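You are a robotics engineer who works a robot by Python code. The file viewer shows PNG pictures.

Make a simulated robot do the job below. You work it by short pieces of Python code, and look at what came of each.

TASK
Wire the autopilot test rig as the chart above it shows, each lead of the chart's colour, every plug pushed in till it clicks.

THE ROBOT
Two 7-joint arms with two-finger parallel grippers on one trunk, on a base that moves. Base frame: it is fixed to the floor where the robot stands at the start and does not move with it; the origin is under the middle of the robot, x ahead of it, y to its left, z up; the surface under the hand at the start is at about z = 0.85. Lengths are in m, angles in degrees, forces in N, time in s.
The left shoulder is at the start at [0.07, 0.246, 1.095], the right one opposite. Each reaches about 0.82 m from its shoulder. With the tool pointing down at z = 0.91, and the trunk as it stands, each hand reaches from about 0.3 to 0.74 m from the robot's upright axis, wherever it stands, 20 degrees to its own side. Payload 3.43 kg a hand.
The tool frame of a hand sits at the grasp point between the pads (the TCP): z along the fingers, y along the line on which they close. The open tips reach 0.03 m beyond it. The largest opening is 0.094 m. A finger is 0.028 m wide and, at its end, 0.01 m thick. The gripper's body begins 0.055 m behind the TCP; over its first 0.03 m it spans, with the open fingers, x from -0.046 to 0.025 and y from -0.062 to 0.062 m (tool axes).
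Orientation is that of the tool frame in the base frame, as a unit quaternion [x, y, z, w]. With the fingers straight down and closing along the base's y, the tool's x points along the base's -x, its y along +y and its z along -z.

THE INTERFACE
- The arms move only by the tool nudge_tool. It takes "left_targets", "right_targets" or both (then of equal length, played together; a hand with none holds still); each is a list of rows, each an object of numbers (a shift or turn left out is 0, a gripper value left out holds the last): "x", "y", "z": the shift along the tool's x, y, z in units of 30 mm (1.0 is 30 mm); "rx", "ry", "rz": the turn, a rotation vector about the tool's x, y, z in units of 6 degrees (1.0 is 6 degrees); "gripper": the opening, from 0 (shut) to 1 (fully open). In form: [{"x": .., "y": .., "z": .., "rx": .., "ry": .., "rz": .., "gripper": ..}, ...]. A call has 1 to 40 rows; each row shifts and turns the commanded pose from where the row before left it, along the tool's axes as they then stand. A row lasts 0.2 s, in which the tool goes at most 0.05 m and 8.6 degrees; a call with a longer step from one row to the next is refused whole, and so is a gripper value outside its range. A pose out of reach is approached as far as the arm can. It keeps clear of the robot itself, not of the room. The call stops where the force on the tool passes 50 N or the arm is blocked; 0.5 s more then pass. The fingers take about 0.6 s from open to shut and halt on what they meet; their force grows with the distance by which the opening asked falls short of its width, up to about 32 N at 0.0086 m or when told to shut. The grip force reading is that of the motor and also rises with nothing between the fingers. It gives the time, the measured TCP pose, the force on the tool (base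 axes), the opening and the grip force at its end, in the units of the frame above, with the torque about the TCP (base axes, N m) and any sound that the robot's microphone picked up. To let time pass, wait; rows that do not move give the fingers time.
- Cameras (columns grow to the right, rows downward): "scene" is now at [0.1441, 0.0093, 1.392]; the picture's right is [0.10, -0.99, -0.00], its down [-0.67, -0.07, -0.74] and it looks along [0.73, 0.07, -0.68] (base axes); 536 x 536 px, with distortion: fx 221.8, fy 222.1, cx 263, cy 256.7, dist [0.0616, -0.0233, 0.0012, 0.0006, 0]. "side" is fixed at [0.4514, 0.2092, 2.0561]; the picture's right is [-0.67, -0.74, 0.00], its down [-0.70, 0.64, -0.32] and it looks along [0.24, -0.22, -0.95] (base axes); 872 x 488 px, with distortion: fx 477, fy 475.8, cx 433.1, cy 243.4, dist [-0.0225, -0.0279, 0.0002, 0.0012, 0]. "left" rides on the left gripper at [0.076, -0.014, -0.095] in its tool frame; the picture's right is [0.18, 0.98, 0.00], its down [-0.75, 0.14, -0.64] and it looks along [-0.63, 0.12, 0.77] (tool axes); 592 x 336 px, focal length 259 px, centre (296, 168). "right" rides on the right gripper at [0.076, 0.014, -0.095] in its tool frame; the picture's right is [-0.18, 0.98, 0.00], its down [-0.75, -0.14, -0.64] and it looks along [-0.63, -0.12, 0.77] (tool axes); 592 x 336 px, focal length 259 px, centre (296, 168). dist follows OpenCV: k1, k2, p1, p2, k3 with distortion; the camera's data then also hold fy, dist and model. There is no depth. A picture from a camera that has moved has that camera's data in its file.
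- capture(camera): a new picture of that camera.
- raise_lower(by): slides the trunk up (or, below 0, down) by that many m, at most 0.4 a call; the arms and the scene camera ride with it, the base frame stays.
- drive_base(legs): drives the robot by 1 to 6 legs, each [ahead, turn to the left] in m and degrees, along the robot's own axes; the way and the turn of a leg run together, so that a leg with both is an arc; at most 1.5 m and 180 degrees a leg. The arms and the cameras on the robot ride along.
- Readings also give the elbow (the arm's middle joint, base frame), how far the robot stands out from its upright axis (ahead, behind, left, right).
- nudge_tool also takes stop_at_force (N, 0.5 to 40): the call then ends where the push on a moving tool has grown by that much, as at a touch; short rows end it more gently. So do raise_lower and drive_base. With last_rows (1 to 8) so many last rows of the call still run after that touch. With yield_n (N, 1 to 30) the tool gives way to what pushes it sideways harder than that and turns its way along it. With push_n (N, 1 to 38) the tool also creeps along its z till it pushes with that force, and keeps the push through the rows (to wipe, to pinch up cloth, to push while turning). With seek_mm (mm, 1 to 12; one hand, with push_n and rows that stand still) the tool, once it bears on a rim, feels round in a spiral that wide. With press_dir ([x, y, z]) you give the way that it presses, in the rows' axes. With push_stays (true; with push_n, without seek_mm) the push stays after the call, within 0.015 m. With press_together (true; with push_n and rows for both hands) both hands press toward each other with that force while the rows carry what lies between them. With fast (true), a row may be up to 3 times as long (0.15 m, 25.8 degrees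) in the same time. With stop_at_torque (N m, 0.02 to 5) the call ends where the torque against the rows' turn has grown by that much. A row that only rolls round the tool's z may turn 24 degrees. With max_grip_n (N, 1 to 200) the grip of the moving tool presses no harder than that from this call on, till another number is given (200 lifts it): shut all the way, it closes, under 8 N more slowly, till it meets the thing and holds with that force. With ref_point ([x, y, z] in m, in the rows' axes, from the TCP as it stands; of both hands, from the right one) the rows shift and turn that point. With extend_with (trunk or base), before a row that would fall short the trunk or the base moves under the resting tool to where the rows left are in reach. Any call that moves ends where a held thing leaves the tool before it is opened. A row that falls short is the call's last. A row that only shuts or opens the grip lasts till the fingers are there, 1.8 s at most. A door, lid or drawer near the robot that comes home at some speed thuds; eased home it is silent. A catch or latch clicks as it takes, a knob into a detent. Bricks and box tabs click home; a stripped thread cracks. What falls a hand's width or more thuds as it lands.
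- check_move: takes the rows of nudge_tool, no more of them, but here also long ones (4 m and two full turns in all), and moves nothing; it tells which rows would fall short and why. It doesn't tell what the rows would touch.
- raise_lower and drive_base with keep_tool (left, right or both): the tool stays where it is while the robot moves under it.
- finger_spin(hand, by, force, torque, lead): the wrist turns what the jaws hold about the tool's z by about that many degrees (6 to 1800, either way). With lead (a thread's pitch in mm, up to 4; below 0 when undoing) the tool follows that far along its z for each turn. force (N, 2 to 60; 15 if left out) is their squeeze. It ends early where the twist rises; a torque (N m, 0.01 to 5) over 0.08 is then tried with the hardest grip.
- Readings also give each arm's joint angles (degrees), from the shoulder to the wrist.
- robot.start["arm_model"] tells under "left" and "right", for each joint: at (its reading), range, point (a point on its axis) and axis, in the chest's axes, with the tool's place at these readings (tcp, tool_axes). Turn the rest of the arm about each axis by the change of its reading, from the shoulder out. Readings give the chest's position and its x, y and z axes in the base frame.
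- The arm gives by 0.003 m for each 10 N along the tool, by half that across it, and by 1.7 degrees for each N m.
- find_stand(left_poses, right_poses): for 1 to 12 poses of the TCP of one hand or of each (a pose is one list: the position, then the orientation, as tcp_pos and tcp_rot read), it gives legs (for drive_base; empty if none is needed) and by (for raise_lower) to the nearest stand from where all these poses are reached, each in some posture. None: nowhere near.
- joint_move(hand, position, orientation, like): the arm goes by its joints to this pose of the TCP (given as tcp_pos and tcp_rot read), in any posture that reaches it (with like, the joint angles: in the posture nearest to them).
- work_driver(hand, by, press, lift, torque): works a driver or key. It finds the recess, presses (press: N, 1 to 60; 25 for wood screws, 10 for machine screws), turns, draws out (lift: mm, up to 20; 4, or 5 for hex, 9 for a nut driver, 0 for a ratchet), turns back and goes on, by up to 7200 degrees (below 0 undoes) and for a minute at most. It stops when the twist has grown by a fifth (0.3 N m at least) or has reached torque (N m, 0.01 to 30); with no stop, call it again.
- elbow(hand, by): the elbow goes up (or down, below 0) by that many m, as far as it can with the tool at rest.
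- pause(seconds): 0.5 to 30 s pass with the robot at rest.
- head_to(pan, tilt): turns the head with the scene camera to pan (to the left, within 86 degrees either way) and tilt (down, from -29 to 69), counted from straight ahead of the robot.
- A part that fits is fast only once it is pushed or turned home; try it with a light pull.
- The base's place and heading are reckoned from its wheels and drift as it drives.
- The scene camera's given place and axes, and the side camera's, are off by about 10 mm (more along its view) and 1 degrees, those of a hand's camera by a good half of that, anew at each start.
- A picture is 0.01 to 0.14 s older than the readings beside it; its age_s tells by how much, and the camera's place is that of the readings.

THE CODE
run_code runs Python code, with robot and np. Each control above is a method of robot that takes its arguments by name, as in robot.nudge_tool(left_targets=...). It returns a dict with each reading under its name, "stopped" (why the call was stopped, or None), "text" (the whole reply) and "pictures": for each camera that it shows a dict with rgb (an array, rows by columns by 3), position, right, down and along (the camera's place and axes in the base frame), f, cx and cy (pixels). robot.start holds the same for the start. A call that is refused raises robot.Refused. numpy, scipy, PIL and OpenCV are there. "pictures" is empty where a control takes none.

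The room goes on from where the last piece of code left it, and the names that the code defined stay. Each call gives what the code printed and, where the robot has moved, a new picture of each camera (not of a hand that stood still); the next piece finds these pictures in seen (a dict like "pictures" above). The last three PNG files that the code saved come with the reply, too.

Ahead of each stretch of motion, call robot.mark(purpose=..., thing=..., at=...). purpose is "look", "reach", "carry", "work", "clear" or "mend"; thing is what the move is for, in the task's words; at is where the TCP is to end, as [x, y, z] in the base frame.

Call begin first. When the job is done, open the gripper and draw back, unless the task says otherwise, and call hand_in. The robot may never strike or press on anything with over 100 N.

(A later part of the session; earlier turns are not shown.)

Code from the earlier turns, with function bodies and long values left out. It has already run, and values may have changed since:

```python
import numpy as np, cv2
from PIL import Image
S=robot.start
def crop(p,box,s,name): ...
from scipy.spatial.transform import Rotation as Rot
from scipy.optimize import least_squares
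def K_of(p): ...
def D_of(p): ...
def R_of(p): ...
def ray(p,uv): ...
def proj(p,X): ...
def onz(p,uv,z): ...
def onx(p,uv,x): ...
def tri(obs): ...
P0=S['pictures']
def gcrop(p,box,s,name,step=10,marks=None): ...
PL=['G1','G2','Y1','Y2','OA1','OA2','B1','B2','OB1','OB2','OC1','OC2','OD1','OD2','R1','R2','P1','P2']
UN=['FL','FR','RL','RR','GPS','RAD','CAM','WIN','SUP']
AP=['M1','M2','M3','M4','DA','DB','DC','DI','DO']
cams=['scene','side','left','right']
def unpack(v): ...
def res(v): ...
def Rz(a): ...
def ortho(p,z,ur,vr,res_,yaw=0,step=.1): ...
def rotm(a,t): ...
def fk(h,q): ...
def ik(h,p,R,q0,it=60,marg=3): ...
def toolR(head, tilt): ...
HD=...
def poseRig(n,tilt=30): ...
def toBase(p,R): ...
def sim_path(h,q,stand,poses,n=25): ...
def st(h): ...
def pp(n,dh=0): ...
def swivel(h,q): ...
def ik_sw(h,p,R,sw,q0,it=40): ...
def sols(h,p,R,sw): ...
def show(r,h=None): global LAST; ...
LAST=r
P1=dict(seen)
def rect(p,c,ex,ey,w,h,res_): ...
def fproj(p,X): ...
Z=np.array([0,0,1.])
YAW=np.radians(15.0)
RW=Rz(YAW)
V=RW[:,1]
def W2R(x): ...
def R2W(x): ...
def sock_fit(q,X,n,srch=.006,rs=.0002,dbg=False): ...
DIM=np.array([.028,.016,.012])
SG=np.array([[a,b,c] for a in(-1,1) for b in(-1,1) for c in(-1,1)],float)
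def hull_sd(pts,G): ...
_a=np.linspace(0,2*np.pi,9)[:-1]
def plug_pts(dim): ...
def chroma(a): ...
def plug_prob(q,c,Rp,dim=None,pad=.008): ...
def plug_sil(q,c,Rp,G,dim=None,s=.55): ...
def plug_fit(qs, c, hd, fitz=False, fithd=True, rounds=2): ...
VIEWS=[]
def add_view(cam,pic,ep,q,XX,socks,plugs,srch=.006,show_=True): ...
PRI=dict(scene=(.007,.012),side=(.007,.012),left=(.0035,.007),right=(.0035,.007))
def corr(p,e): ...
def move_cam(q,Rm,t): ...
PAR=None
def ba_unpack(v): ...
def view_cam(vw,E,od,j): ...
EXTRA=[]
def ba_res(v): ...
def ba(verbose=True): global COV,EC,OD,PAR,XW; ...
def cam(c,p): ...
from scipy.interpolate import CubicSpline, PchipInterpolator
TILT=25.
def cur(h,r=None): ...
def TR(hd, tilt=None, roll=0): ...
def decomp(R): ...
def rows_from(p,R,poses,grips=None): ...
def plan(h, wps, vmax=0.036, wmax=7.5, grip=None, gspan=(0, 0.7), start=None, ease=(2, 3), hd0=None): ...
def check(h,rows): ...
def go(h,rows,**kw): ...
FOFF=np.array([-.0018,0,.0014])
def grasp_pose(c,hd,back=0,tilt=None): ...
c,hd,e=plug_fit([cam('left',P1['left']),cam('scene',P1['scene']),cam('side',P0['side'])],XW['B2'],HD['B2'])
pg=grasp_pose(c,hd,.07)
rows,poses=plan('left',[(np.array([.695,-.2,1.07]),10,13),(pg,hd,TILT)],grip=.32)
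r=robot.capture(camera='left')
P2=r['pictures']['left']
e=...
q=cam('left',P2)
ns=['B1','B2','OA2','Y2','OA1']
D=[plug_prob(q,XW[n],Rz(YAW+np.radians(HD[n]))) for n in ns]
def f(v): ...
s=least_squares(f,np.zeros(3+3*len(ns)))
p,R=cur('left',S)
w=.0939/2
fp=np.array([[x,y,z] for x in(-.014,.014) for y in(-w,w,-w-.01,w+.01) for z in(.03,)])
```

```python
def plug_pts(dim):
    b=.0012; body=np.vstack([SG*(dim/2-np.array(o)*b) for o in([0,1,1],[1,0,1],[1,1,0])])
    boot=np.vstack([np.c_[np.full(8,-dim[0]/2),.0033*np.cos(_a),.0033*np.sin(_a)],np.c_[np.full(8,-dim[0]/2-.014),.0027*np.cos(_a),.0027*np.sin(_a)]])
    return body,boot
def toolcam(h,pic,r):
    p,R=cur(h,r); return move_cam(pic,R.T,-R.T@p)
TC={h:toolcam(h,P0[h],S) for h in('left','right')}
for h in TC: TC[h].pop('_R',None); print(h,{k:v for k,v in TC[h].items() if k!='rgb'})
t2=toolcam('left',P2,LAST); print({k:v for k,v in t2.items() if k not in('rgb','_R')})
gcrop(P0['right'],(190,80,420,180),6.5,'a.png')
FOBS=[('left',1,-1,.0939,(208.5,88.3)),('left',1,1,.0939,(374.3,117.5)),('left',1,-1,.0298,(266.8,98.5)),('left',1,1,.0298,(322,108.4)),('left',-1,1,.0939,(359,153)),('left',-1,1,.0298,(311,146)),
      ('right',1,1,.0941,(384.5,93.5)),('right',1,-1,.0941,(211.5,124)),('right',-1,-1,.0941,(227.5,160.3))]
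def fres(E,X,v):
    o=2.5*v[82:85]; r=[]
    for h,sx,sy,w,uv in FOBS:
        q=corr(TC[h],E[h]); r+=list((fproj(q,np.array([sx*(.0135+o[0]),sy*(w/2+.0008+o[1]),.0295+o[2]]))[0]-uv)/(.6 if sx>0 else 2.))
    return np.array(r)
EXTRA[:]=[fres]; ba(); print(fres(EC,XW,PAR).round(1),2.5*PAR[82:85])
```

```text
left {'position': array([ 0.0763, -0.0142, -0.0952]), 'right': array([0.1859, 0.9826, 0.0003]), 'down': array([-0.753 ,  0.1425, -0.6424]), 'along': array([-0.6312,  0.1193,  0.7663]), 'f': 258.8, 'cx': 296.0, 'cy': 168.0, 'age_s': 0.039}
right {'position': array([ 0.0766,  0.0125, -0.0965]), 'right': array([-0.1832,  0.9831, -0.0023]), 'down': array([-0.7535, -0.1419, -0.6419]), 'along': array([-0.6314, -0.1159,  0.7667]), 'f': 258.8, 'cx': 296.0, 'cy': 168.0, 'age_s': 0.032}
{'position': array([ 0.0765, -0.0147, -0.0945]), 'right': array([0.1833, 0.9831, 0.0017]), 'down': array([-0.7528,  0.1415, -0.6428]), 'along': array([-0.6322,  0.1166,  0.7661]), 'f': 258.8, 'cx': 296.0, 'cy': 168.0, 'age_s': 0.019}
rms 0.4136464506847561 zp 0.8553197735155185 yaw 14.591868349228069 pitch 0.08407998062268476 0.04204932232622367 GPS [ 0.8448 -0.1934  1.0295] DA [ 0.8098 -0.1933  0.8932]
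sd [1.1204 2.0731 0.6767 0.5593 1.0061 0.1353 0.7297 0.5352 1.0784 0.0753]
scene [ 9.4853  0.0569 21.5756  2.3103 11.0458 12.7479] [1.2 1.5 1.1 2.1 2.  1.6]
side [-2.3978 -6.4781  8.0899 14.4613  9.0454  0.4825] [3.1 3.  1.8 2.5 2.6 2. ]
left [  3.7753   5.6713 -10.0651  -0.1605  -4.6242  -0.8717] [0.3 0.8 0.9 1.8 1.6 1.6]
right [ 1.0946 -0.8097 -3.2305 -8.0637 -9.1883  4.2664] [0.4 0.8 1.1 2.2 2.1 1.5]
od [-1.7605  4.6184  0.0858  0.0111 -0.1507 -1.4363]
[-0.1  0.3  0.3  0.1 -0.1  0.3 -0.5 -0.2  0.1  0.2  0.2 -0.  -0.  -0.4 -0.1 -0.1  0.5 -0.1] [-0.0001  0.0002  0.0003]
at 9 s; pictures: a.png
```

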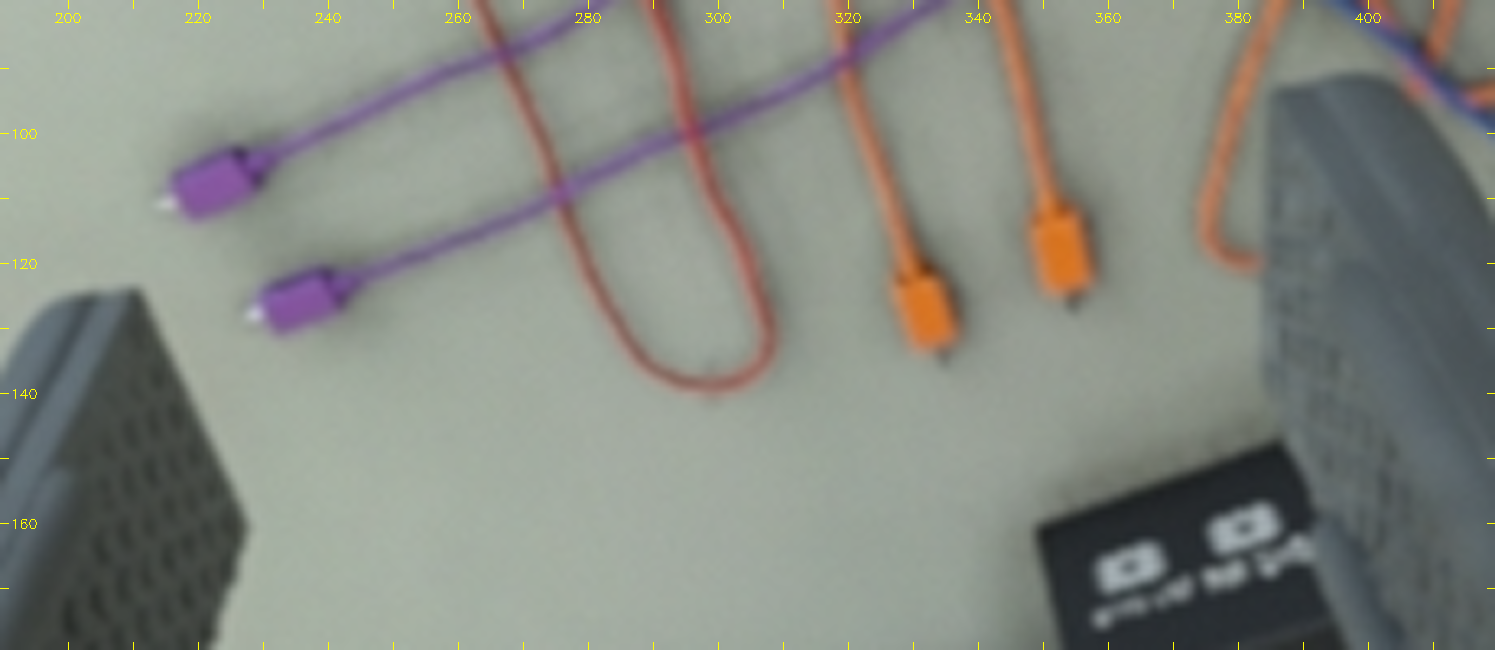

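```python
MNT={}
for h,sg in(('left',1),('right',-1)):
    Rm=np.array([[.184*sg,.983,0],[-.7533,.141*sg,-.6424],[-.6314,.118*sg,.7663]]).T; u_,_,v_=np.linalg.svd(Rm); MNT[h]=(np.array([.0762,-.0142*sg,-.095]),u_@v_)
    q=dict(TC[h]); q['position']=MNT[h][0]; q['right'],q['down'],q['along']=MNT[h][1].T; q.pop('_R',None); TC[h]=q
def tcp_of(h,pic):
    R=R_of(pic)@MNT[h][1].T; return np.array(pic['position'])-R@MNT[h][0],R
PIC={}; POSE={}
def snap(h):
    PIC[h]=robot.capture(camera=h)['pictures'][h]; POSE[h]=tcp_of(h,PIC[h]); return PIC[h]
def cur(h): return POSE[h]
CMD={}
def go(h,rows,poses=None,**kw):
    r=None
    for i in range(0,len(rows),40):
        r=robot.nudge_tool(**{h+'_targets':rows[i:i+40]},**kw); show(r,h)
        if r['stopped']: break
    snap(h); p,R=cur(h); print('   rig',W2R(p),decomp(R).round(2),'reading-cam',(W2R(np.array(r[h+'_tcp_pos'])-p)*1000).round(1))
    if poses is not None: print('   off aim mm',(W2R(p-poses[-1][0])*1000).round(1),(decomp(R)-decomp(poses[-1][1])).round(2))
    return r
ba(); snap('left'); snap('right'); print(W2R(cur('left')[0]),decomp(cur('left')[1]))
ZP=PAR[24]
c,hd,e=plug_fit([cam('left',PIC['left'])],XW['B2'],HD['B2']); print(W2R(c),hd,e)
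rows,poses=plan('left',[(grasp_pose(c,hd),hd,TILT)],vmax=.02); print(len(rows),grasp_pose(c,hd))
r=go('left',rows,poses)
c2,hd2,e=plug_fit([cam('left',PIC['left'])],c,hd); print(W2R(c2),hd2,e)
gcrop(PIC['left'],(200,20,400,200),6,'a.png',marks=fproj(cam('left',PIC['left']),c+(SG*DIM/2)@Rz(YAW+np.radians(hd)).T))
```

```text
rms 0.4151578713560054 zp 0.8552239436434124 yaw 14.59042288203071 pitch 0.08429916117890145 0.0421596003495226 GPS [ 0.8447 -0.1935  1.0298] DA [ 0.8096 -0.1934  0.8932]
sd [1.1629 2.1009 0.6683 0.5814 1.0506 0.1343 0.714  0.5528 1.1209 0.0743]
scene [ 9.6962 -0.0317 19.7007  2.0864 11.2428 12.7355] [1.2 1.6 1.2 2.1 2.  1.6]
side [-2.4565 -6.8368  5.2515 14.57    9.4382  0.4347] [3.1 3.  1.8 2.5 2.6 2.1]
left [  3.9983   5.7812 -10.9956  -0.0415  -4.8788  -0.912 ] [0.3 0.8 1.  1.8 1.7 1.7]
right [-0.2256 -0.1294 -4.4572 -7.7433 -9.2381  4.2162] [0.4 0.9 1.1 2.2 2.1 1.5]
od [-2.2353  4.9886  0.096   0.011  -0.1859 -1.5116]
[ 0.7199 -0.2021  0.9408] [29.1316 24.9475  0.1776]
[ 0.7585 -0.1796  0.8552] 28.456737542019706 0.06497999672307465
6 [ 0.7458 -0.1865  0.8838]
stopped: None | time: 10.5 | L tcp_pos: [0.7672, 0.0119, 0.8833] | L tcp_rot: [-0.361, 0.906, 0.082, 0.204] | L wrist_force: [0.3, 0.3, 0.2] | L moment: [0.0, -0.02, -0.01] | L gripper_width: 0.0298 | L grasp_force: 0.1 | L joint angles: [140.8, -13.1, 17.7, 99.6, -34.3, -39.1, 104.8] | L elbow: [0.4852, 0.022, 1.292]
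  + left joints allow a turn about the tool's z of [310.0, -10.0]
   rig [ 0.7444 -0.1864  0.8846] [28.5  25.35  0.02] reading-cam [-0.2 -0.7 -1.3]
   off aim mm [-1.4  0.1  0.8] [0.05 0.35 0.02]
[ 0.7605 -0.178   0.8552] 28.32230302567787 0.07770751220848762
at 11 s; pictures: scene, left, side, a.png
```

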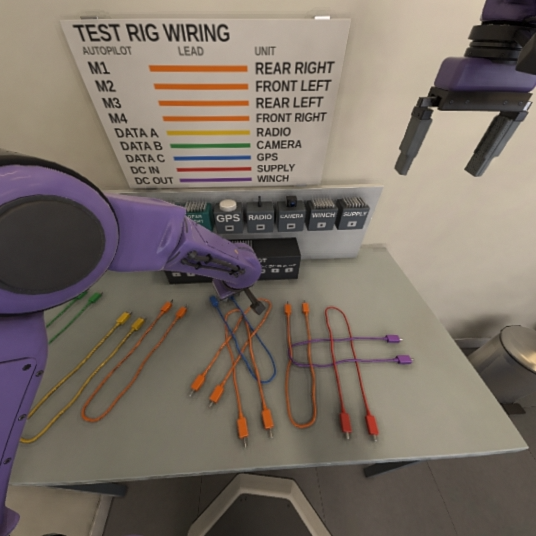

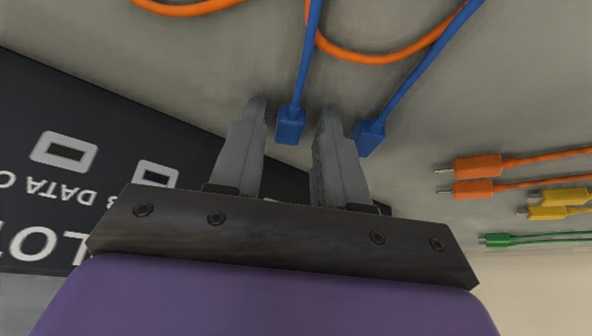

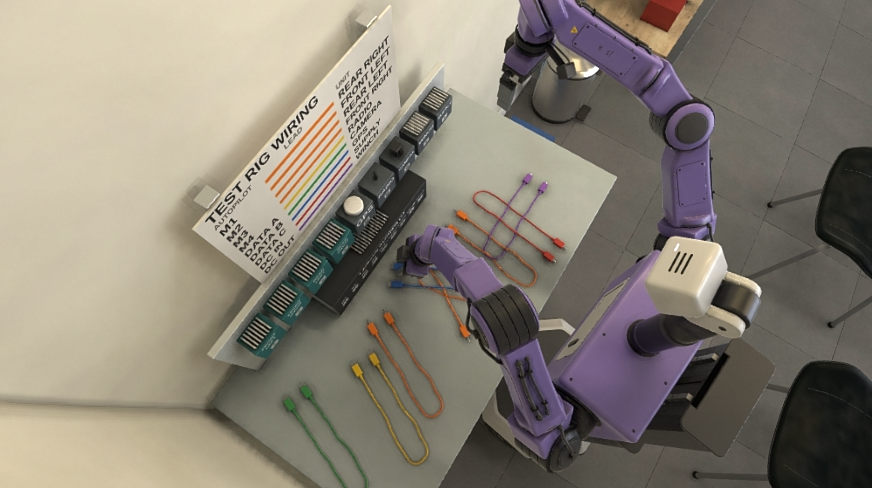

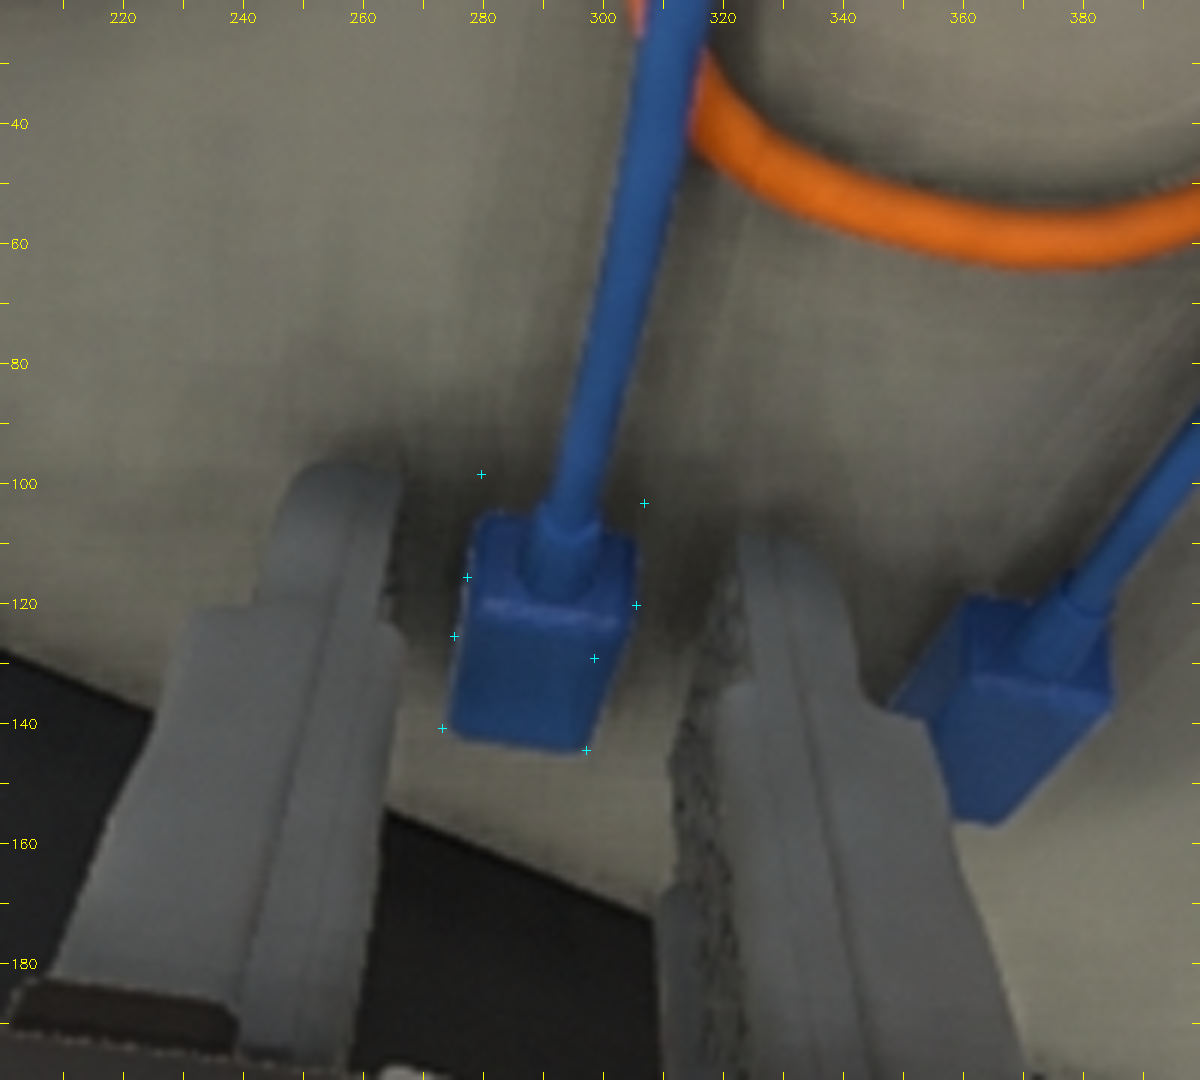

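```python
P3=PIC['left']
add_view('left',P3,1,cam('left',P3),XW,['DC'],['B2','OA2'])
def ba_res(v):
    E,X,od=ba_unpack(v); r=[]
    for c in cams: r+=[E[c][:3]/PRI[c][0],E[c][3:]/PRI[c][1]]
    r+=[od/np.array([.006,.006,.0003,.0005,.0005,.01])]
    for i,vw in enumerate(VIEWS):
        j=v[76+6*i:82+6*i]; r+=[j[:3]/(.0004 if vw['cam']=='side' else .0005),j[3:]/.0012]
        q=view_cam(vw,E,od,j); ns=list(vw['obs'])
        if ns: r+=[((fproj(q,np.array([X[n] for n in ns]))-np.array([vw['obs'][n][0] for n in ns]))/np.array([vw['obs'][n][1] for n in ns])[:,None]).ravel()]
    for f in EXTRA: r+=[np.atleast_1d(f(E,X,v))]
    return np.concatenate(r)
ba()
def rep():
    for i,vw in enumerate(VIEWS):
        q=view_cam(vw,EC,OD,PAR[76+6*i:82+6*i]); e=np.array([fproj(q,XW[n])[0]-vw['obs'][n][0] for n in vw['obs']]); print(vw['cam'],vw['ep'],np.sqrt((e**2).mean(0)).round(2),(PAR[76+6*i:82+6*i]*1000).round(1))
rep(); print(fres(EC,XW,PAR).round(1),2.5*PAR[82:85])
for fz in(False,True):
    c2,hd2,e=plug_fit([cam('left',P3)],XW['B2'],hd,fitz=fz); p,R=cur('left'); F=p+.03*R[:,2]
    print(W2R(c2),hd2,e,'F in plug',(F-c2)@Rz(YAW+np.radians(hd2))*1000)
```

```text
left 1 DC 0.91 [0.8 1.6]; B2 0.08 [2.5 2.3]; OA2 0.25 [1.5 4.6]
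rms 0.4244956680768843 zp 0.8563845495906451 yaw 14.611655632573267 pitch 0.08420281599555816 0.04211414943576408 GPS [ 0.8442 -0.1935  1.0308] DA [ 0.8091 -0.1933  0.8943]
sd [1.2928 2.2033 0.7343 0.651  1.1399 0.1562 0.7647 0.6237 1.2499 0.0834]
scene [ 9.8356 -0.4884 19.4484  2.1269 10.8654 12.4642] [1.3 1.6 1.3 2.2 2.1 1.7]
side [-2.0374 -6.7419  5.4403 14.5379  9.2367  0.0438] [3.1 3.  2.  2.5 2.7 2.1]
left [  3.9603   5.8862 -11.5875  -0.342   -4.5223  -1.2419] [0.3 0.8 1.  1.9 1.8 1.7]
right [-0.3171 -0.0631 -4.8764 -7.9326 -8.5236  3.9835] [0.4 0.9 1.2 2.3 2.2 1.7]
od [-2.0761  4.7304  0.0809  0.0036 -0.1419 -1.5279]
scene 0 [0.09 0.09] [ 0.  -0.  -0.  -0.   0.  -0.2]
side 0 [0.08 0.08] [ 0.   0.2  0.1  0.  -0.  -0. ]
left 0 [0.16 0.06] [-0.3  0.2  0.4  0.1 -0.1  0.2]
right 0 [0.08 0.04] [ 0.2 -0.1 -0.   0.  -0.1 -0.6]
scene 1 [0.07 0.09] [ 0.   0.   0.   0.1 -0.   0.1]
left 1 [0.08 0.08] [-0.1 -0.3 -0.1 -0.4  0.4 -0.7]
right 1 [0.09 0.03] [ 0.   0.4  0.1  0.1 -0.3  0.4]
left 1 [0.07 0.15] [ 0.1  0.3  0.3  0.4 -0.3  0.2]
left 1 [0.03 0.1 ] [-0.  -0.4 -0.9 -0.5  0.2 -0.1]
[ 0.6  0.7 -0.  -0.2 -0.3  0.4 -0.1 -0.2 -0.   0.2  0.3  0.   0.1 -0.2 -0.6 -0.1  0.4  0.1] [0.0001 0.0004 0.0003]
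[ 0.7592 -0.1789  0.8564] 28.42499655802927 0.08295087003758596 F in plug [-3.7395  0.4607  1.083 ]
[ 0.7611 -0.1776  0.8548] 28.298240519842995 0.07439524330430643 F in plug [-6.0002  0.2597  2.6353]
at 11 s; pictures: none, as the robot has not moved
```

```python
ZP=PAR[24]; RY=np.degrees(PAR[25]-YAW)   # rig's heading in my rig axes
HOLD={}
def hold_from(h,c,hd):
    p,R=cur(h); t=(c-p)@R; t[1]=0
    a=decomp(R); HOLD[h]=dict(t=t,tilt=a[1]); print('plug in tool',t*1000,'tilt',a[1])
def at_socket(h,n,gap,dv=0,dz=0,X=None):
    # tool pose with the plug's shoulder `gap` before the face of socket n
    H=HOLD[h]; R=TR(RY,H['tilt']); A=Rz(YAW+np.radians(RY)); X=XW[n] if X is None else X
    c=X+A@np.array([-gap-DIM[0]/2,dv,dz]); return (W2R(c-R@H['t']),RY,H['tilt'])
c2,hd2,e=plug_fit([cam('left',P3)],XW['B2'],hd); hold_from('left',c2,hd2)
r=go('left',[dict(gripper=0)])
G0=PIC['left']
w=at_socket('left','DC',.03); p=W2R(cur('left')[0])
rows,poses=plan('left',[(p+[-.003,-.012,.025],hd-3,TILT),w],vmax=.03); print(len(rows),check('left',rows))
robot.mark(purpose='carry',thing='blue lead plug to DATA C',at=list(R2W(at_socket('left','DC',0)[0])))
r=go('left',rows,poses)
a=gcrop(G0,(220,60,380,200),5,None); b=gcrop(PIC['left'],(220,60,380,200),5,None,marks=fproj(cam('left',PIC['left']),XW['DC']))
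Image.fromarray(np.hstack([a,b])).save('a.png')
```

```text
plug in tool [-2.9152  0.     32.5793] tilt 25.35016674497636
stopped: None | time: 11.1 | L tcp_pos: [0.7671, 0.0119, 0.8831] | L tcp_rot: [-0.362, 0.906, 0.078, 0.203] | L wrist_force: [-0.8, 0.1, 0.2] | L moment: [-0.01, 0.0, -0.01] | L gripper_width: 0.015 | L grasp_force: 31.9 | L joint angles: [140.8, -12.8, 17.7, 99.7, -34.4, -38.7, 104.6] | L elbow: [0.4821, 0.0225, 1.2958]
  + left_mean force [-0.35, -0.24, 0.46]
  + right_mean force [-0.02, -0.17, -0.16]
  + left joints allow a turn about the tool's z of [310.0, -10.0]
   rig [ 0.7437 -0.1858  0.8834] [28.45 25.   -0.41] reading-cam [ 0.4 -1.3 -0.3]
7 every row is in reach
stopped: None | time: 13.0 | L tcp_pos: [0.7966, -0.0762, 0.9211] | L tcp_rot: [-0.124, 0.968, 0.032, 0.217] | L wrist_force: [0.1, 0.5, -0.9] | L moment: [-0.01, -0.02, 0.02] | L gripper_width: 0.015 | L grasp_force: 31.5 | L joint angles: [138.9, -7.9, 29.7, 93.1, -40.6, -41.7, 83.6] | L elbow: [0.4881, 0.0449, 1.2919]
  + left joints allow a turn about the tool's z of [280.0, -40.0]
   rig [ 0.7494 -0.2782  0.9207] [-0.26 25.21  0.23] reading-cam [ 0.4 -1.5  0.4]
   off aim mm [ 1.4 -1.1 -1.8] [ 0.13 -0.14  0.23]
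at 13 s; pictures: scene, left, side, a.png
```

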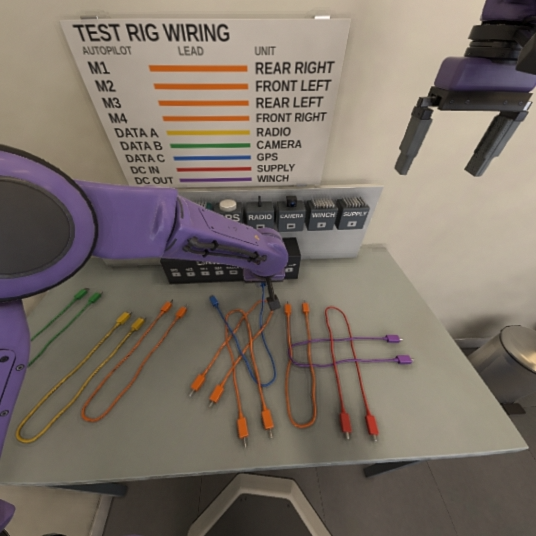

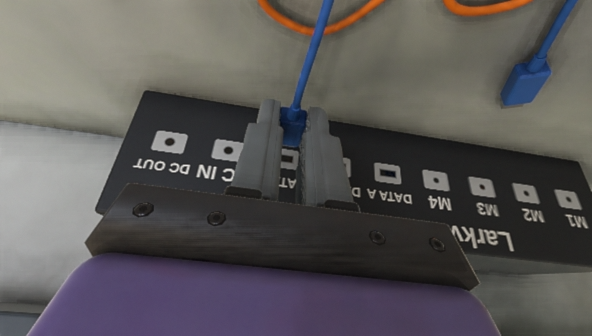

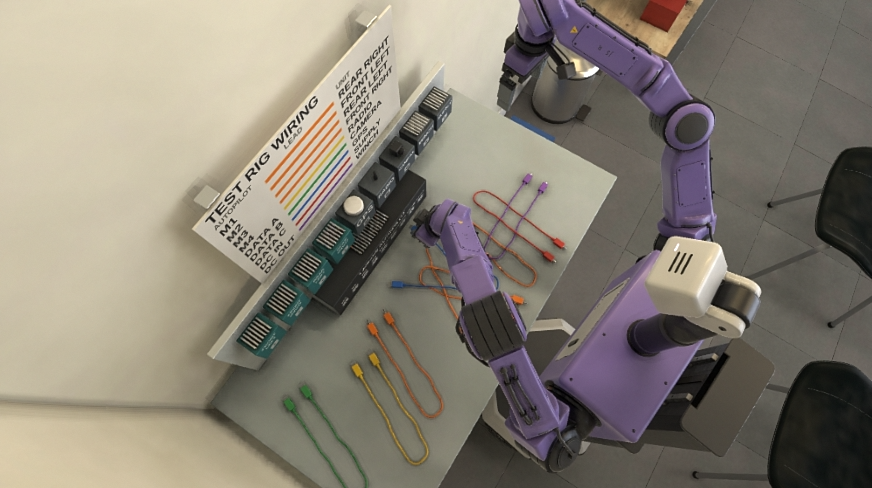

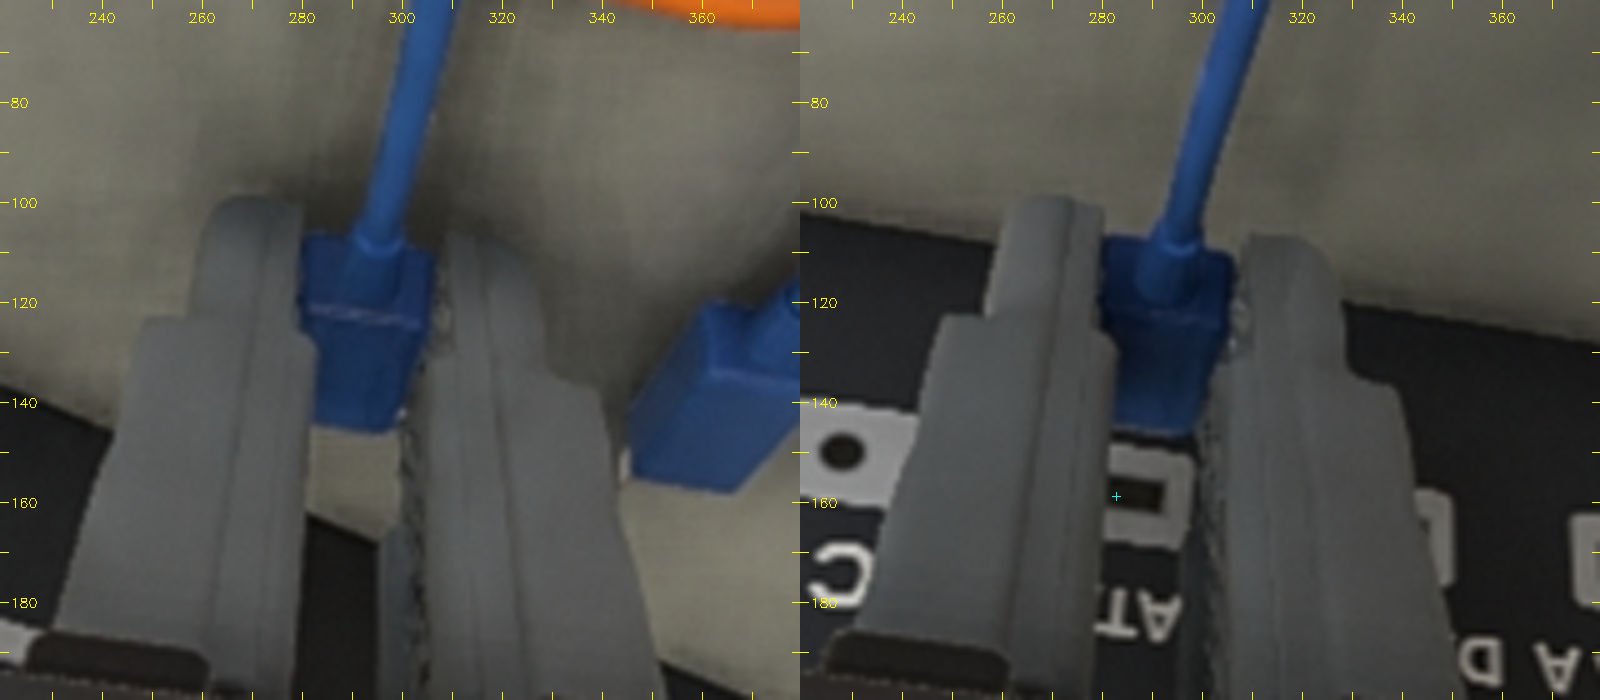

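```python
BODY={'left':np.array([[84,250],[126,181],[448,221],[482,286],[520,336],[30,336]]),'right':np.array([[84,318],[118,245],[478,205],[526,284],[570,336],[80,336]])}
def occl(h,w,grow=1.5):
    q=corr(TC[h],EC[h]); m=np.zeros((336,592),np.uint8); cv2.fillPoly(m,[BODY[h].astype(np.int32)],1)
    for sg in(-1,1):
        for xs,ys,zs in[((-.014,.014),(.0003,.011),(0,.0302)),((-.015,.0152),(0.0002,.0155),(-.02,.0085)),((-.015,.0152),(0.0002,.021),(-.055,-.02))]:
            uv=fproj(q,np.array([[x,sg*(w/2+y),z] for x in xs for y in ys for z in zs]))
            cv2.fillConvexPoly(m,cv2.convexHull(np.round(uv*8).astype(np.int32)),1,shift=3)
    return cv2.distanceTransform(1-m,cv2.DIST_L2,3)<=grow
def locate(h,skip=(),verbose=True,pic=None,w=None):
    pic=pic or PIC[h]; q=cam(h,pic); m=occl(h,LAST[h+'_gripper_width'] if w is None else w); O=[]
    for n in UN+AP:
        if n in skip or n in PLUGGED: continue
        if ((XW[n]-q['position'])@q['along'])<.05: continue
        uv=fproj(q,XW[n]+np.array([a*V+b*Z for a in(-.0135,0,.0135) for b in(-.0105,0,.0105)]))
        if uv.min()<1 or uv[:,0].max()>590 or uv[:,1].max()>334: continue
        if m[uv[:,1].astype(int),uv[:,0].astype(int)].any(): continue
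        u,sc,Xn=sock_fit(q,XW[n],n,.004,rs=.0001)
        if sc>.88: O.append((n,u,sc))
    if not O: print('no sockets seen'); return cur(h),q,O
    Xs=np.array([XW[o[0]] for o in O]); us=np.array([o[1] for o in O]); p,R=tcp_of(h,pic)
    def mk(v):
        Rm=Rot.from_rotvec(v[3:]).as_matrix(); return move_cam(q,Rm,p+v[:3]-Rm@p),Rm
    s=least_squares(lambda v:np.r_[((fproj(mk(v)[0],Xs)-us)/.2).ravel(),v[:3]/.0008,v[3:]/.003],np.zeros(6),x_scale=.001,loss='soft_l1')
    q2,Rm=mk(s.x)
    if verbose: print('located by',[o[0] for o in O],'shift mm',(W2R(s.x[:3])*1000).round(1),'deg',np.degrees(W2R(s.x[3:])).round(2),'rms px',np.sqrt(np.mean((fproj(q2,Xs)-us)**2)).round(2))
    return (p+s.x[:3],Rm@R),q2,O
PLUGGED={}
def inhand(h,pic=None,free=False,name=None):
    # plug's centre in the tool frame; it may move level (as it lay on the table), with free also up and in pitch
    pic=pic or PIC[h]; H=HOLD[h]; q=corr(TC[h],EC[h]); q['rgb']=pic['rgb']; m=occl(h,.015,1.5)
    Rp=toolR(0,H['tilt']).T; t0=H['t'].copy()
    uv=fproj(q,t0+(SG*[.02,.005,.009])@Rp.T); x0,y0=np.floor(uv.min(0)).astype(int); x1,y1=np.ceil(uv.max(0)).astype(int)
    gx,gy=np.meshgrid(np.arange(x0,x1),np.arange(y0,y1)); G=np.c_[gx.ravel(),gy.ravel()]
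    G=G[(hull_sd(uv,G.astype(float))<0)&~m[G[:,1],G[:,0]]]; ch=chroma(pic['rgb'])[G[:,1],G[:,0]]; G=G.astype(float)
    ins=plug_sil(q,t0,Rp,G)>.5; fg=np.median(ch[ins],0); bg=np.full(3,1/3)
    tt=np.clip((ch-bg)@(fg-bg)/((fg-bg)@(fg-bg))/.85,0,1)
    def mk(v): return t0+Rp@np.array([v[0],0,v[1]*free])*.001
    s=least_squares(lambda v:np.r_[plug_sil(q,mk(v),Rp,G)-tt,v*1e-3],np.zeros(2))
    if name:
        im=gcrop(pic,(235,70,355,190),6,None,marks=fproj(q,mk(s.x)+(SG*DIM/2)@Rp.T)); 
        e=cv2.resize(m[70:190,235:355].astype(np.uint8),None,fx=6,fy=6,interpolation=0); im[cv2.Canny(e*255,50,100)>0]=(255,0,255); Image.fromarray(im).save(name)
    return mk(s.x),s.x.round(2),round(float(np.sqrt(np.mean(s.fun**2))),3)
print(inhand('left',G0),inhand('left',G0,free=True),inhand('left',name='a.png'),inhand('left',free=True))
(p,R),q2,O=locate('left'); print(O)
t=inhand('left')[0]; c=p+R@t; print('plug rel socket',W2R(c-XW['DC'])*1000,decomp(R))
print('grasp poses'); 
for pic,w in((P3,.0298),(G0,.015)):
    (pp_,RR_),qq,OO=locate('left',pic=pic,w=w); print(W2R(pp_),decomp(RR_),'plug z',(pp_+RR_@t)[2],ZP)
```

```text
(array([-0.0035,  0.    ,  0.0328]), array([0.62, 0.  ]), 0.219) (array([-0.0031,  0.    ,  0.0322]), array([0.06, 0.4 ]), 0.219) (array([-0.004 ,  0.    ,  0.0331]), array([1.23, 0.  ]), 0.263) (array([-0.0047,  0.    ,  0.0342]), array([ 2.26, -0.72]), 0.262)
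located by ['M1', 'M2', 'M3', 'M4', 'DA', 'DO'] shift mm [ 0.5 -0.5  0.4] deg [ 0.02 -0.03 -0.09] rms px 0.04
[('M1', array([567.6823, 199.0484]), 0.9574996829032898), ('M2', array([525.5504, 192.9088]), 0.9598953723907471), ('M3', array([481.5289, 186.6002]), 0.9579110145568848), ('M4', array([435.4219, 179.8838]), 0.9608629941940308), ('DA', array([387.3602, 172.9933]), 0.9501743316650391), ('DO', array([169.4698, 141.5088]), 0.9529805779457092)]
plug rel socket [-40.9307  -1.1378  -1.4441] [-0.3498 25.2358  0.2588]
grasp poses
located by ['DC'] shift mm [-0.3 -0.5 -0.9] deg [ 0.05  0.03 -0.04] rms px 0.02
[ 0.7441 -0.1869  0.8837] [28.462  25.3471  0.0803] plug z 0.8555107858371297 0.8563845495906451
located by ['DC'] shift mm [-0.2 -1.  -0. ] deg [ 0.01 -0.   -0.04] rms px 0.01
[ 0.7434 -0.1868  0.8834] [28.4052 25.0077 -0.4051] plug z 0.8551093830746332 0.8563845495906451
at 13 s; pictures: a.png
```

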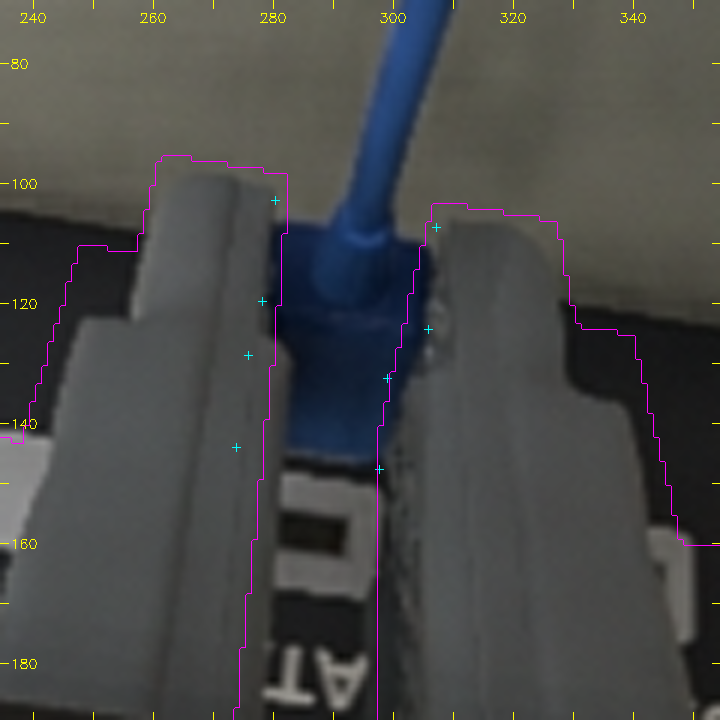

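```python
from scipy.ndimage import map_coordinates, gaussian_filter1d
def inhand(h,pic=None,name=None,t0=None):
    pic=pic or PIC[h]; H=HOLD[h]; q=corr(TC[h],EC[h]); Rp=toolR(0,H['tilt']).T; t=(H['t'] if t0 is None else t0).copy()
    img=pic['rgb'].astype(float); sg=1 if h=='left' else -1
    for it in range(2):
        los=t-q['position']; los[1]=0; los/=np.linalg.norm(los); nrm=np.cross([0,1,0],los)
        if nrm@Rp[:,2]<0: nrm=-nrm
        off=[];mk=[]
        for e,ys in((-1,np.r_[-6,-5.5,-5,5,5.5,6]),(1,sg*np.arange(-1,5.1,1))):
            E=t+Rp@(e*np.array([DIM[0]/2-.0005,0,DIM[2]/2-.0005])); ss=np.arange(-.004,.00401,.00005); res_=[]
            for y in ys:
                uv=fproj(q,E+np.array([0,y*.001,0])+ss[:,None]*nrm*e)
                pr=np.stack([map_coordinates(img[...,k],[uv[:,1],uv[:,0]],order=1) for k in range(3)],1)
                fg=pr[5:25].mean(0); d=fg-fg.mean(); d/=np.linalg.norm(d); sv=gaussian_filter1d(pr@d,4); g=-np.gradient(sv)
                k=int(np.argmax(g[12:-12]))+12; a,b=max(k-22,0),min(k+23,len(g)); gg=np.maximum(g[a:b],0)**2
                if sv[a]-sv[b-1]>.4*sv[a]: res_.append(float(gg@ss[a:b]/gg.sum()))
            o=np.median(res_) if res_ else np.nan; off.append(o); mk.append(fproj(q,E+nrm*e*np.nan_to_num(o)+np.array([[0,-.005,0],[0,.005,0]])))
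        dn=(off[1]-off[0])/2
        if np.isnan(dn): dn=off[1] if np.isnan(off[0]) else -off[0]
        t=t+Rp[:,0]*dn/(Rp[:,0]@nrm)
    if name: gcrop(pic,(235,70,355,190),6,name,marks=np.vstack(mk))
    return t,((t-H['t'])@Rp*1000).round(2),(np.array(off)*1000).round(2)
print(inhand('left',G0)); print(inhand('left',name='a.png'))
t=inhand('left')[0]; c=p+R@t; print('plug rel socket',W2R(c-XW['DC'])*1000)
```

```text
(array([-0.0047,  0.    ,  0.0334]), array([1.92, 0.  , 0.  ]), array([-0.31, -0.31]))
(array([-0.0047,  0.    ,  0.0334]), array([2.02, 0.  , 0.  ]), array([-0.38, -0.38]))
plug rel socket [-40.1339  -1.1426  -1.4457]
at 13 s; pictures: a.png
```

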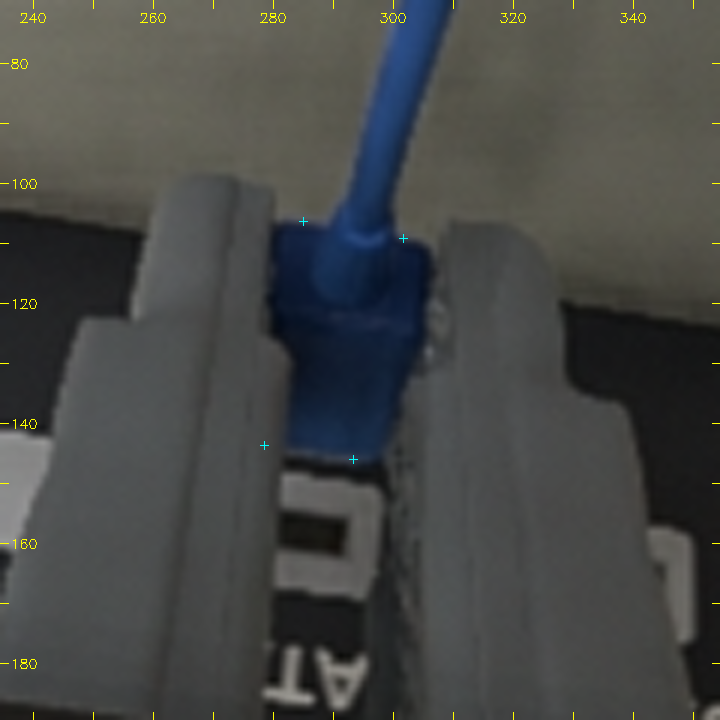

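```python
Rp=toolR(0,HOLD['left']['tilt']).T
HOLD['left']['t']=HOLD['left']['t']+Rp@np.array([.0002,0,.001]); print(inhand('left'))
HOLD['left']['t']=inhand('left')[0]
AR=Rz(YAW+np.radians(RY))
def rel(h,n,verbose=True):
    (p,R),q,O=locate(h,skip=(n,),verbose=verbose); d=(p+R@HOLD[h]['t']-XW[n])@AR; d[0]+=DIM[0]/2
    if verbose: print('shoulder rel socket mm',(d*1000).round(2),'angles',(decomp(R)-[RY,HOLD[h]['tilt'],0]).round(2))
    return d,p,R
def lin_rows(R,steps,grips=None):
    rows=[]
    for i,s in enumerate(steps):
        d=R.T@(AR@np.array(s,float))/.03; rows.append(dict(x=round(d[0],5),y=round(d[1],5),z=round(d[2],5)))
        if grips is not None and grips[i] is not None: rows[-1]['gripper']=grips[i]
    return rows
d,p,R=rel('left','DC')
a=-.014-d[0]
steps=[[a/3,-d[1]/2,-d[2]/2]]*2+[[a/3,0,0]]+[[.002,0,0]]*8
robot.mark(purpose='work',thing='blue lead plug into DATA C',at=list(p-AR@d))
r=go('left',lin_rows(R,steps),stop_at_force=6); print(r['text']); d,p,R=rel('left','DC'); print(inhand('left',name='a.png'))
```

```text
(array([-0.0038,  0.    ,  0.0319]), array([ 0.34,  0.  , -0.  ]), array([-0.51, -0.52]))
located by ['M1', 'M2', 'M3', 'M4', 'DA', 'DO'] shift mm [ 0.5 -0.5  0.4] deg [ 0.02 -0.03 -0.09] rms px 0.04
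shoulder rel socket mm [-27.61  -1.42  -0.44] angles [ 0.04 -0.11  0.26]
stopped: stopped in row 11 (left hand): the force on the tool changed by as much as was asked; the commanded pose now lies on the row's line, as far along as the tool got | time: 15.9 | L tcp_pos: [0.8202, -0.0682, 0.9208] | L tcp_rot: [-0.125, 0.968, 0.03, 0.218] | L wrist_force: [-1.2, 0.7, 2.5] | L moment: [0.03, -0.06, 0.01] | L gripper_width: 0.015 | L grasp_force: 31.6 | L joint angles: [134.9, -6.3, 29.8, 87.5, -40.9, -44.4, 81.5] | L elbow: [0.4991, 0.054, 1.2804]
  + left joints allow a turn about the tool's z of [270.0, -50.0]
  + stopped in row 11 (left hand) the force on the tool changed by as much as was asked; the commanded pose now lies on the row's line, as far along as the tool got
   rig [ 0.7735 -0.2762  0.9215] [-0.26 25.38  0.21] reading-cam [ 1.1 -2.  -0.7]
time: 15.9
left_tcp_pos: [0.8202, -0.0682, 0.9208]
left_tcp_rot: [-0.125, 0.968, 0.03, 0.218]
left_wrist_force: [-1.2, 0.7, 2.5]
left_moment: [0.03, -0.06, 0.01]
left_gripper_width: 0.015
left_grasp_force: 31.6
left_joint angles: [134.9, -6.3, 29.8, 87.5, -40.9, -44.4, 81.5]
left_elbow: [0.4991, 0.054, 1.2804]
right_tcp_pos: [0.796, -0.3513, 1.2642]
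right_tcp_rot: [-0.058, 0.998, -0.001, 0.0]
right_wrist_force: [0.1, -0.4, -0.6]
right_moment: [0.01, 0.02, -0.01]
right_gripper_width: 0.0941
right_grasp_force: 0.0
right_joint angles: [144.7, 20.4, 49.8, 50.5, 79.8, 145.3, 142.9]
right_elbow: [0.5169, -0.4745, 1.3097]
left joints allow a turn about the tool's z of: [270.0, -50.0]
trunk travel left (down, up): [-0.675, 0.165]
robot x, y, heading: [0.2376, -0.1794, 6.8]
stands out: [0.62, 0.272, 0.309, 0.403]
chest position: [0.2352, -0.1805, 1.0961]
chest axes: [[0.993, 0.1178, 0.0004], [-0.1178, 0.993, 0.0002], [-0.0004, -0.0002, 1.0]]
head pan, tilt: [5.7, 42.4]
stopped in row 11 (left hand): the force on the tool changed by as much as was asked; the commanded pose now lies on the row's line, as far along as the tool got
located by ['M2', 'M3', 'M4', 'DA', 'DO'] shift mm [ 0.5 -1.5 -0. ] deg [-0.   -0.01 -0.04] rms px 0.03
shoulder rel socket mm [-3.48 -0.21 -0.02] angles [0.09 0.04 0.21]
(array([-0.0037,  0.    ,  0.0318]), array([-0.19,  0.  , -0.  ]), array([-0.32, -0.32]))
at 16 s; pictures: scene, left, side, a.png
```

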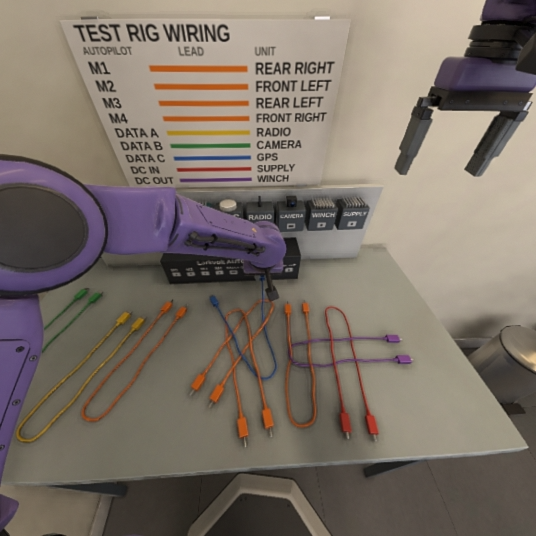

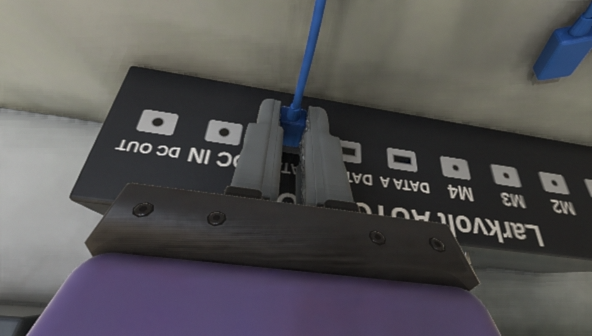

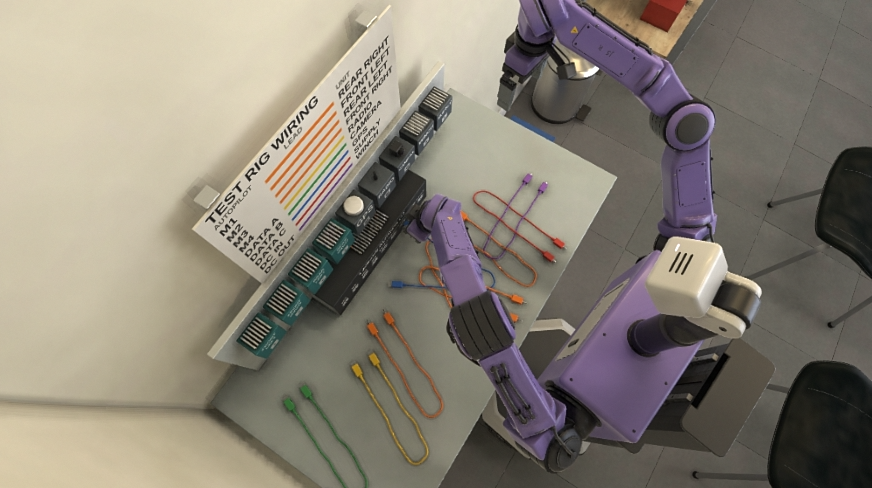

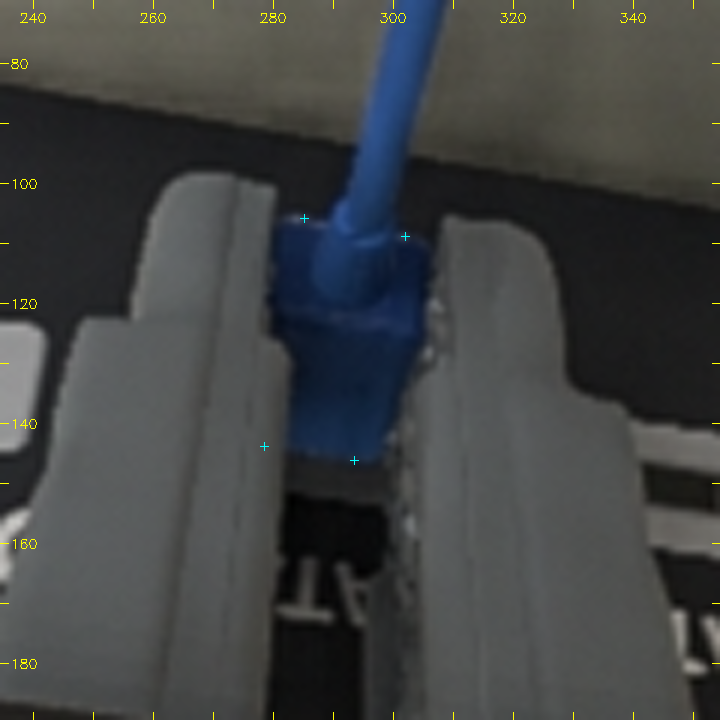

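```python
r=go('left',lin_rows(R,[[.0012,0,0]]*7),stop_at_force=18); d,p,R=rel('left','DC'); print(inhand('left',name='a.png'))
```

```text
stopped: None | time: 17.8 | L tcp_pos: [0.8242, -0.0667, 0.9214] | L tcp_rot: [-0.125, 0.969, 0.03, 0.212] | L wrist_force: [-9.0, -2.4, -1.5] | L moment: [-0.07, 0.23, -0.01] | L gripper_width: 0.015 | L grasp_force: 31.9 | L joint angles: [133.5, -5.7, 30.2, 85.4, -39.7, -46.0, 79.8] | L elbow: [0.5062, 0.0565, 1.2758]
  + left joints allow a turn about the tool's z of [270.0, -60.0]
  + heard snap
   rig [ 0.7792 -0.2763  0.9213] [-0.29 24.64  0.23] reading-cam [-0.3 -1.5  0.1]
located by ['M2', 'M3', 'M4', 'DA', 'DO'] shift mm [ 0.3 -1.4  0.4] deg [-0.02 -0.02 -0.05] rms px 0.03
shoulder rel socket mm [ 1.72 -0.19 -0.03] angles [ 0.05 -0.7   0.21]
(array([-0.0037,  0.    ,  0.0318]), array([-0.15,  0.  ,  0.  ]), array([-0.32, -0.33]))
at 18 s; pictures: scene, left, side, a.png
```

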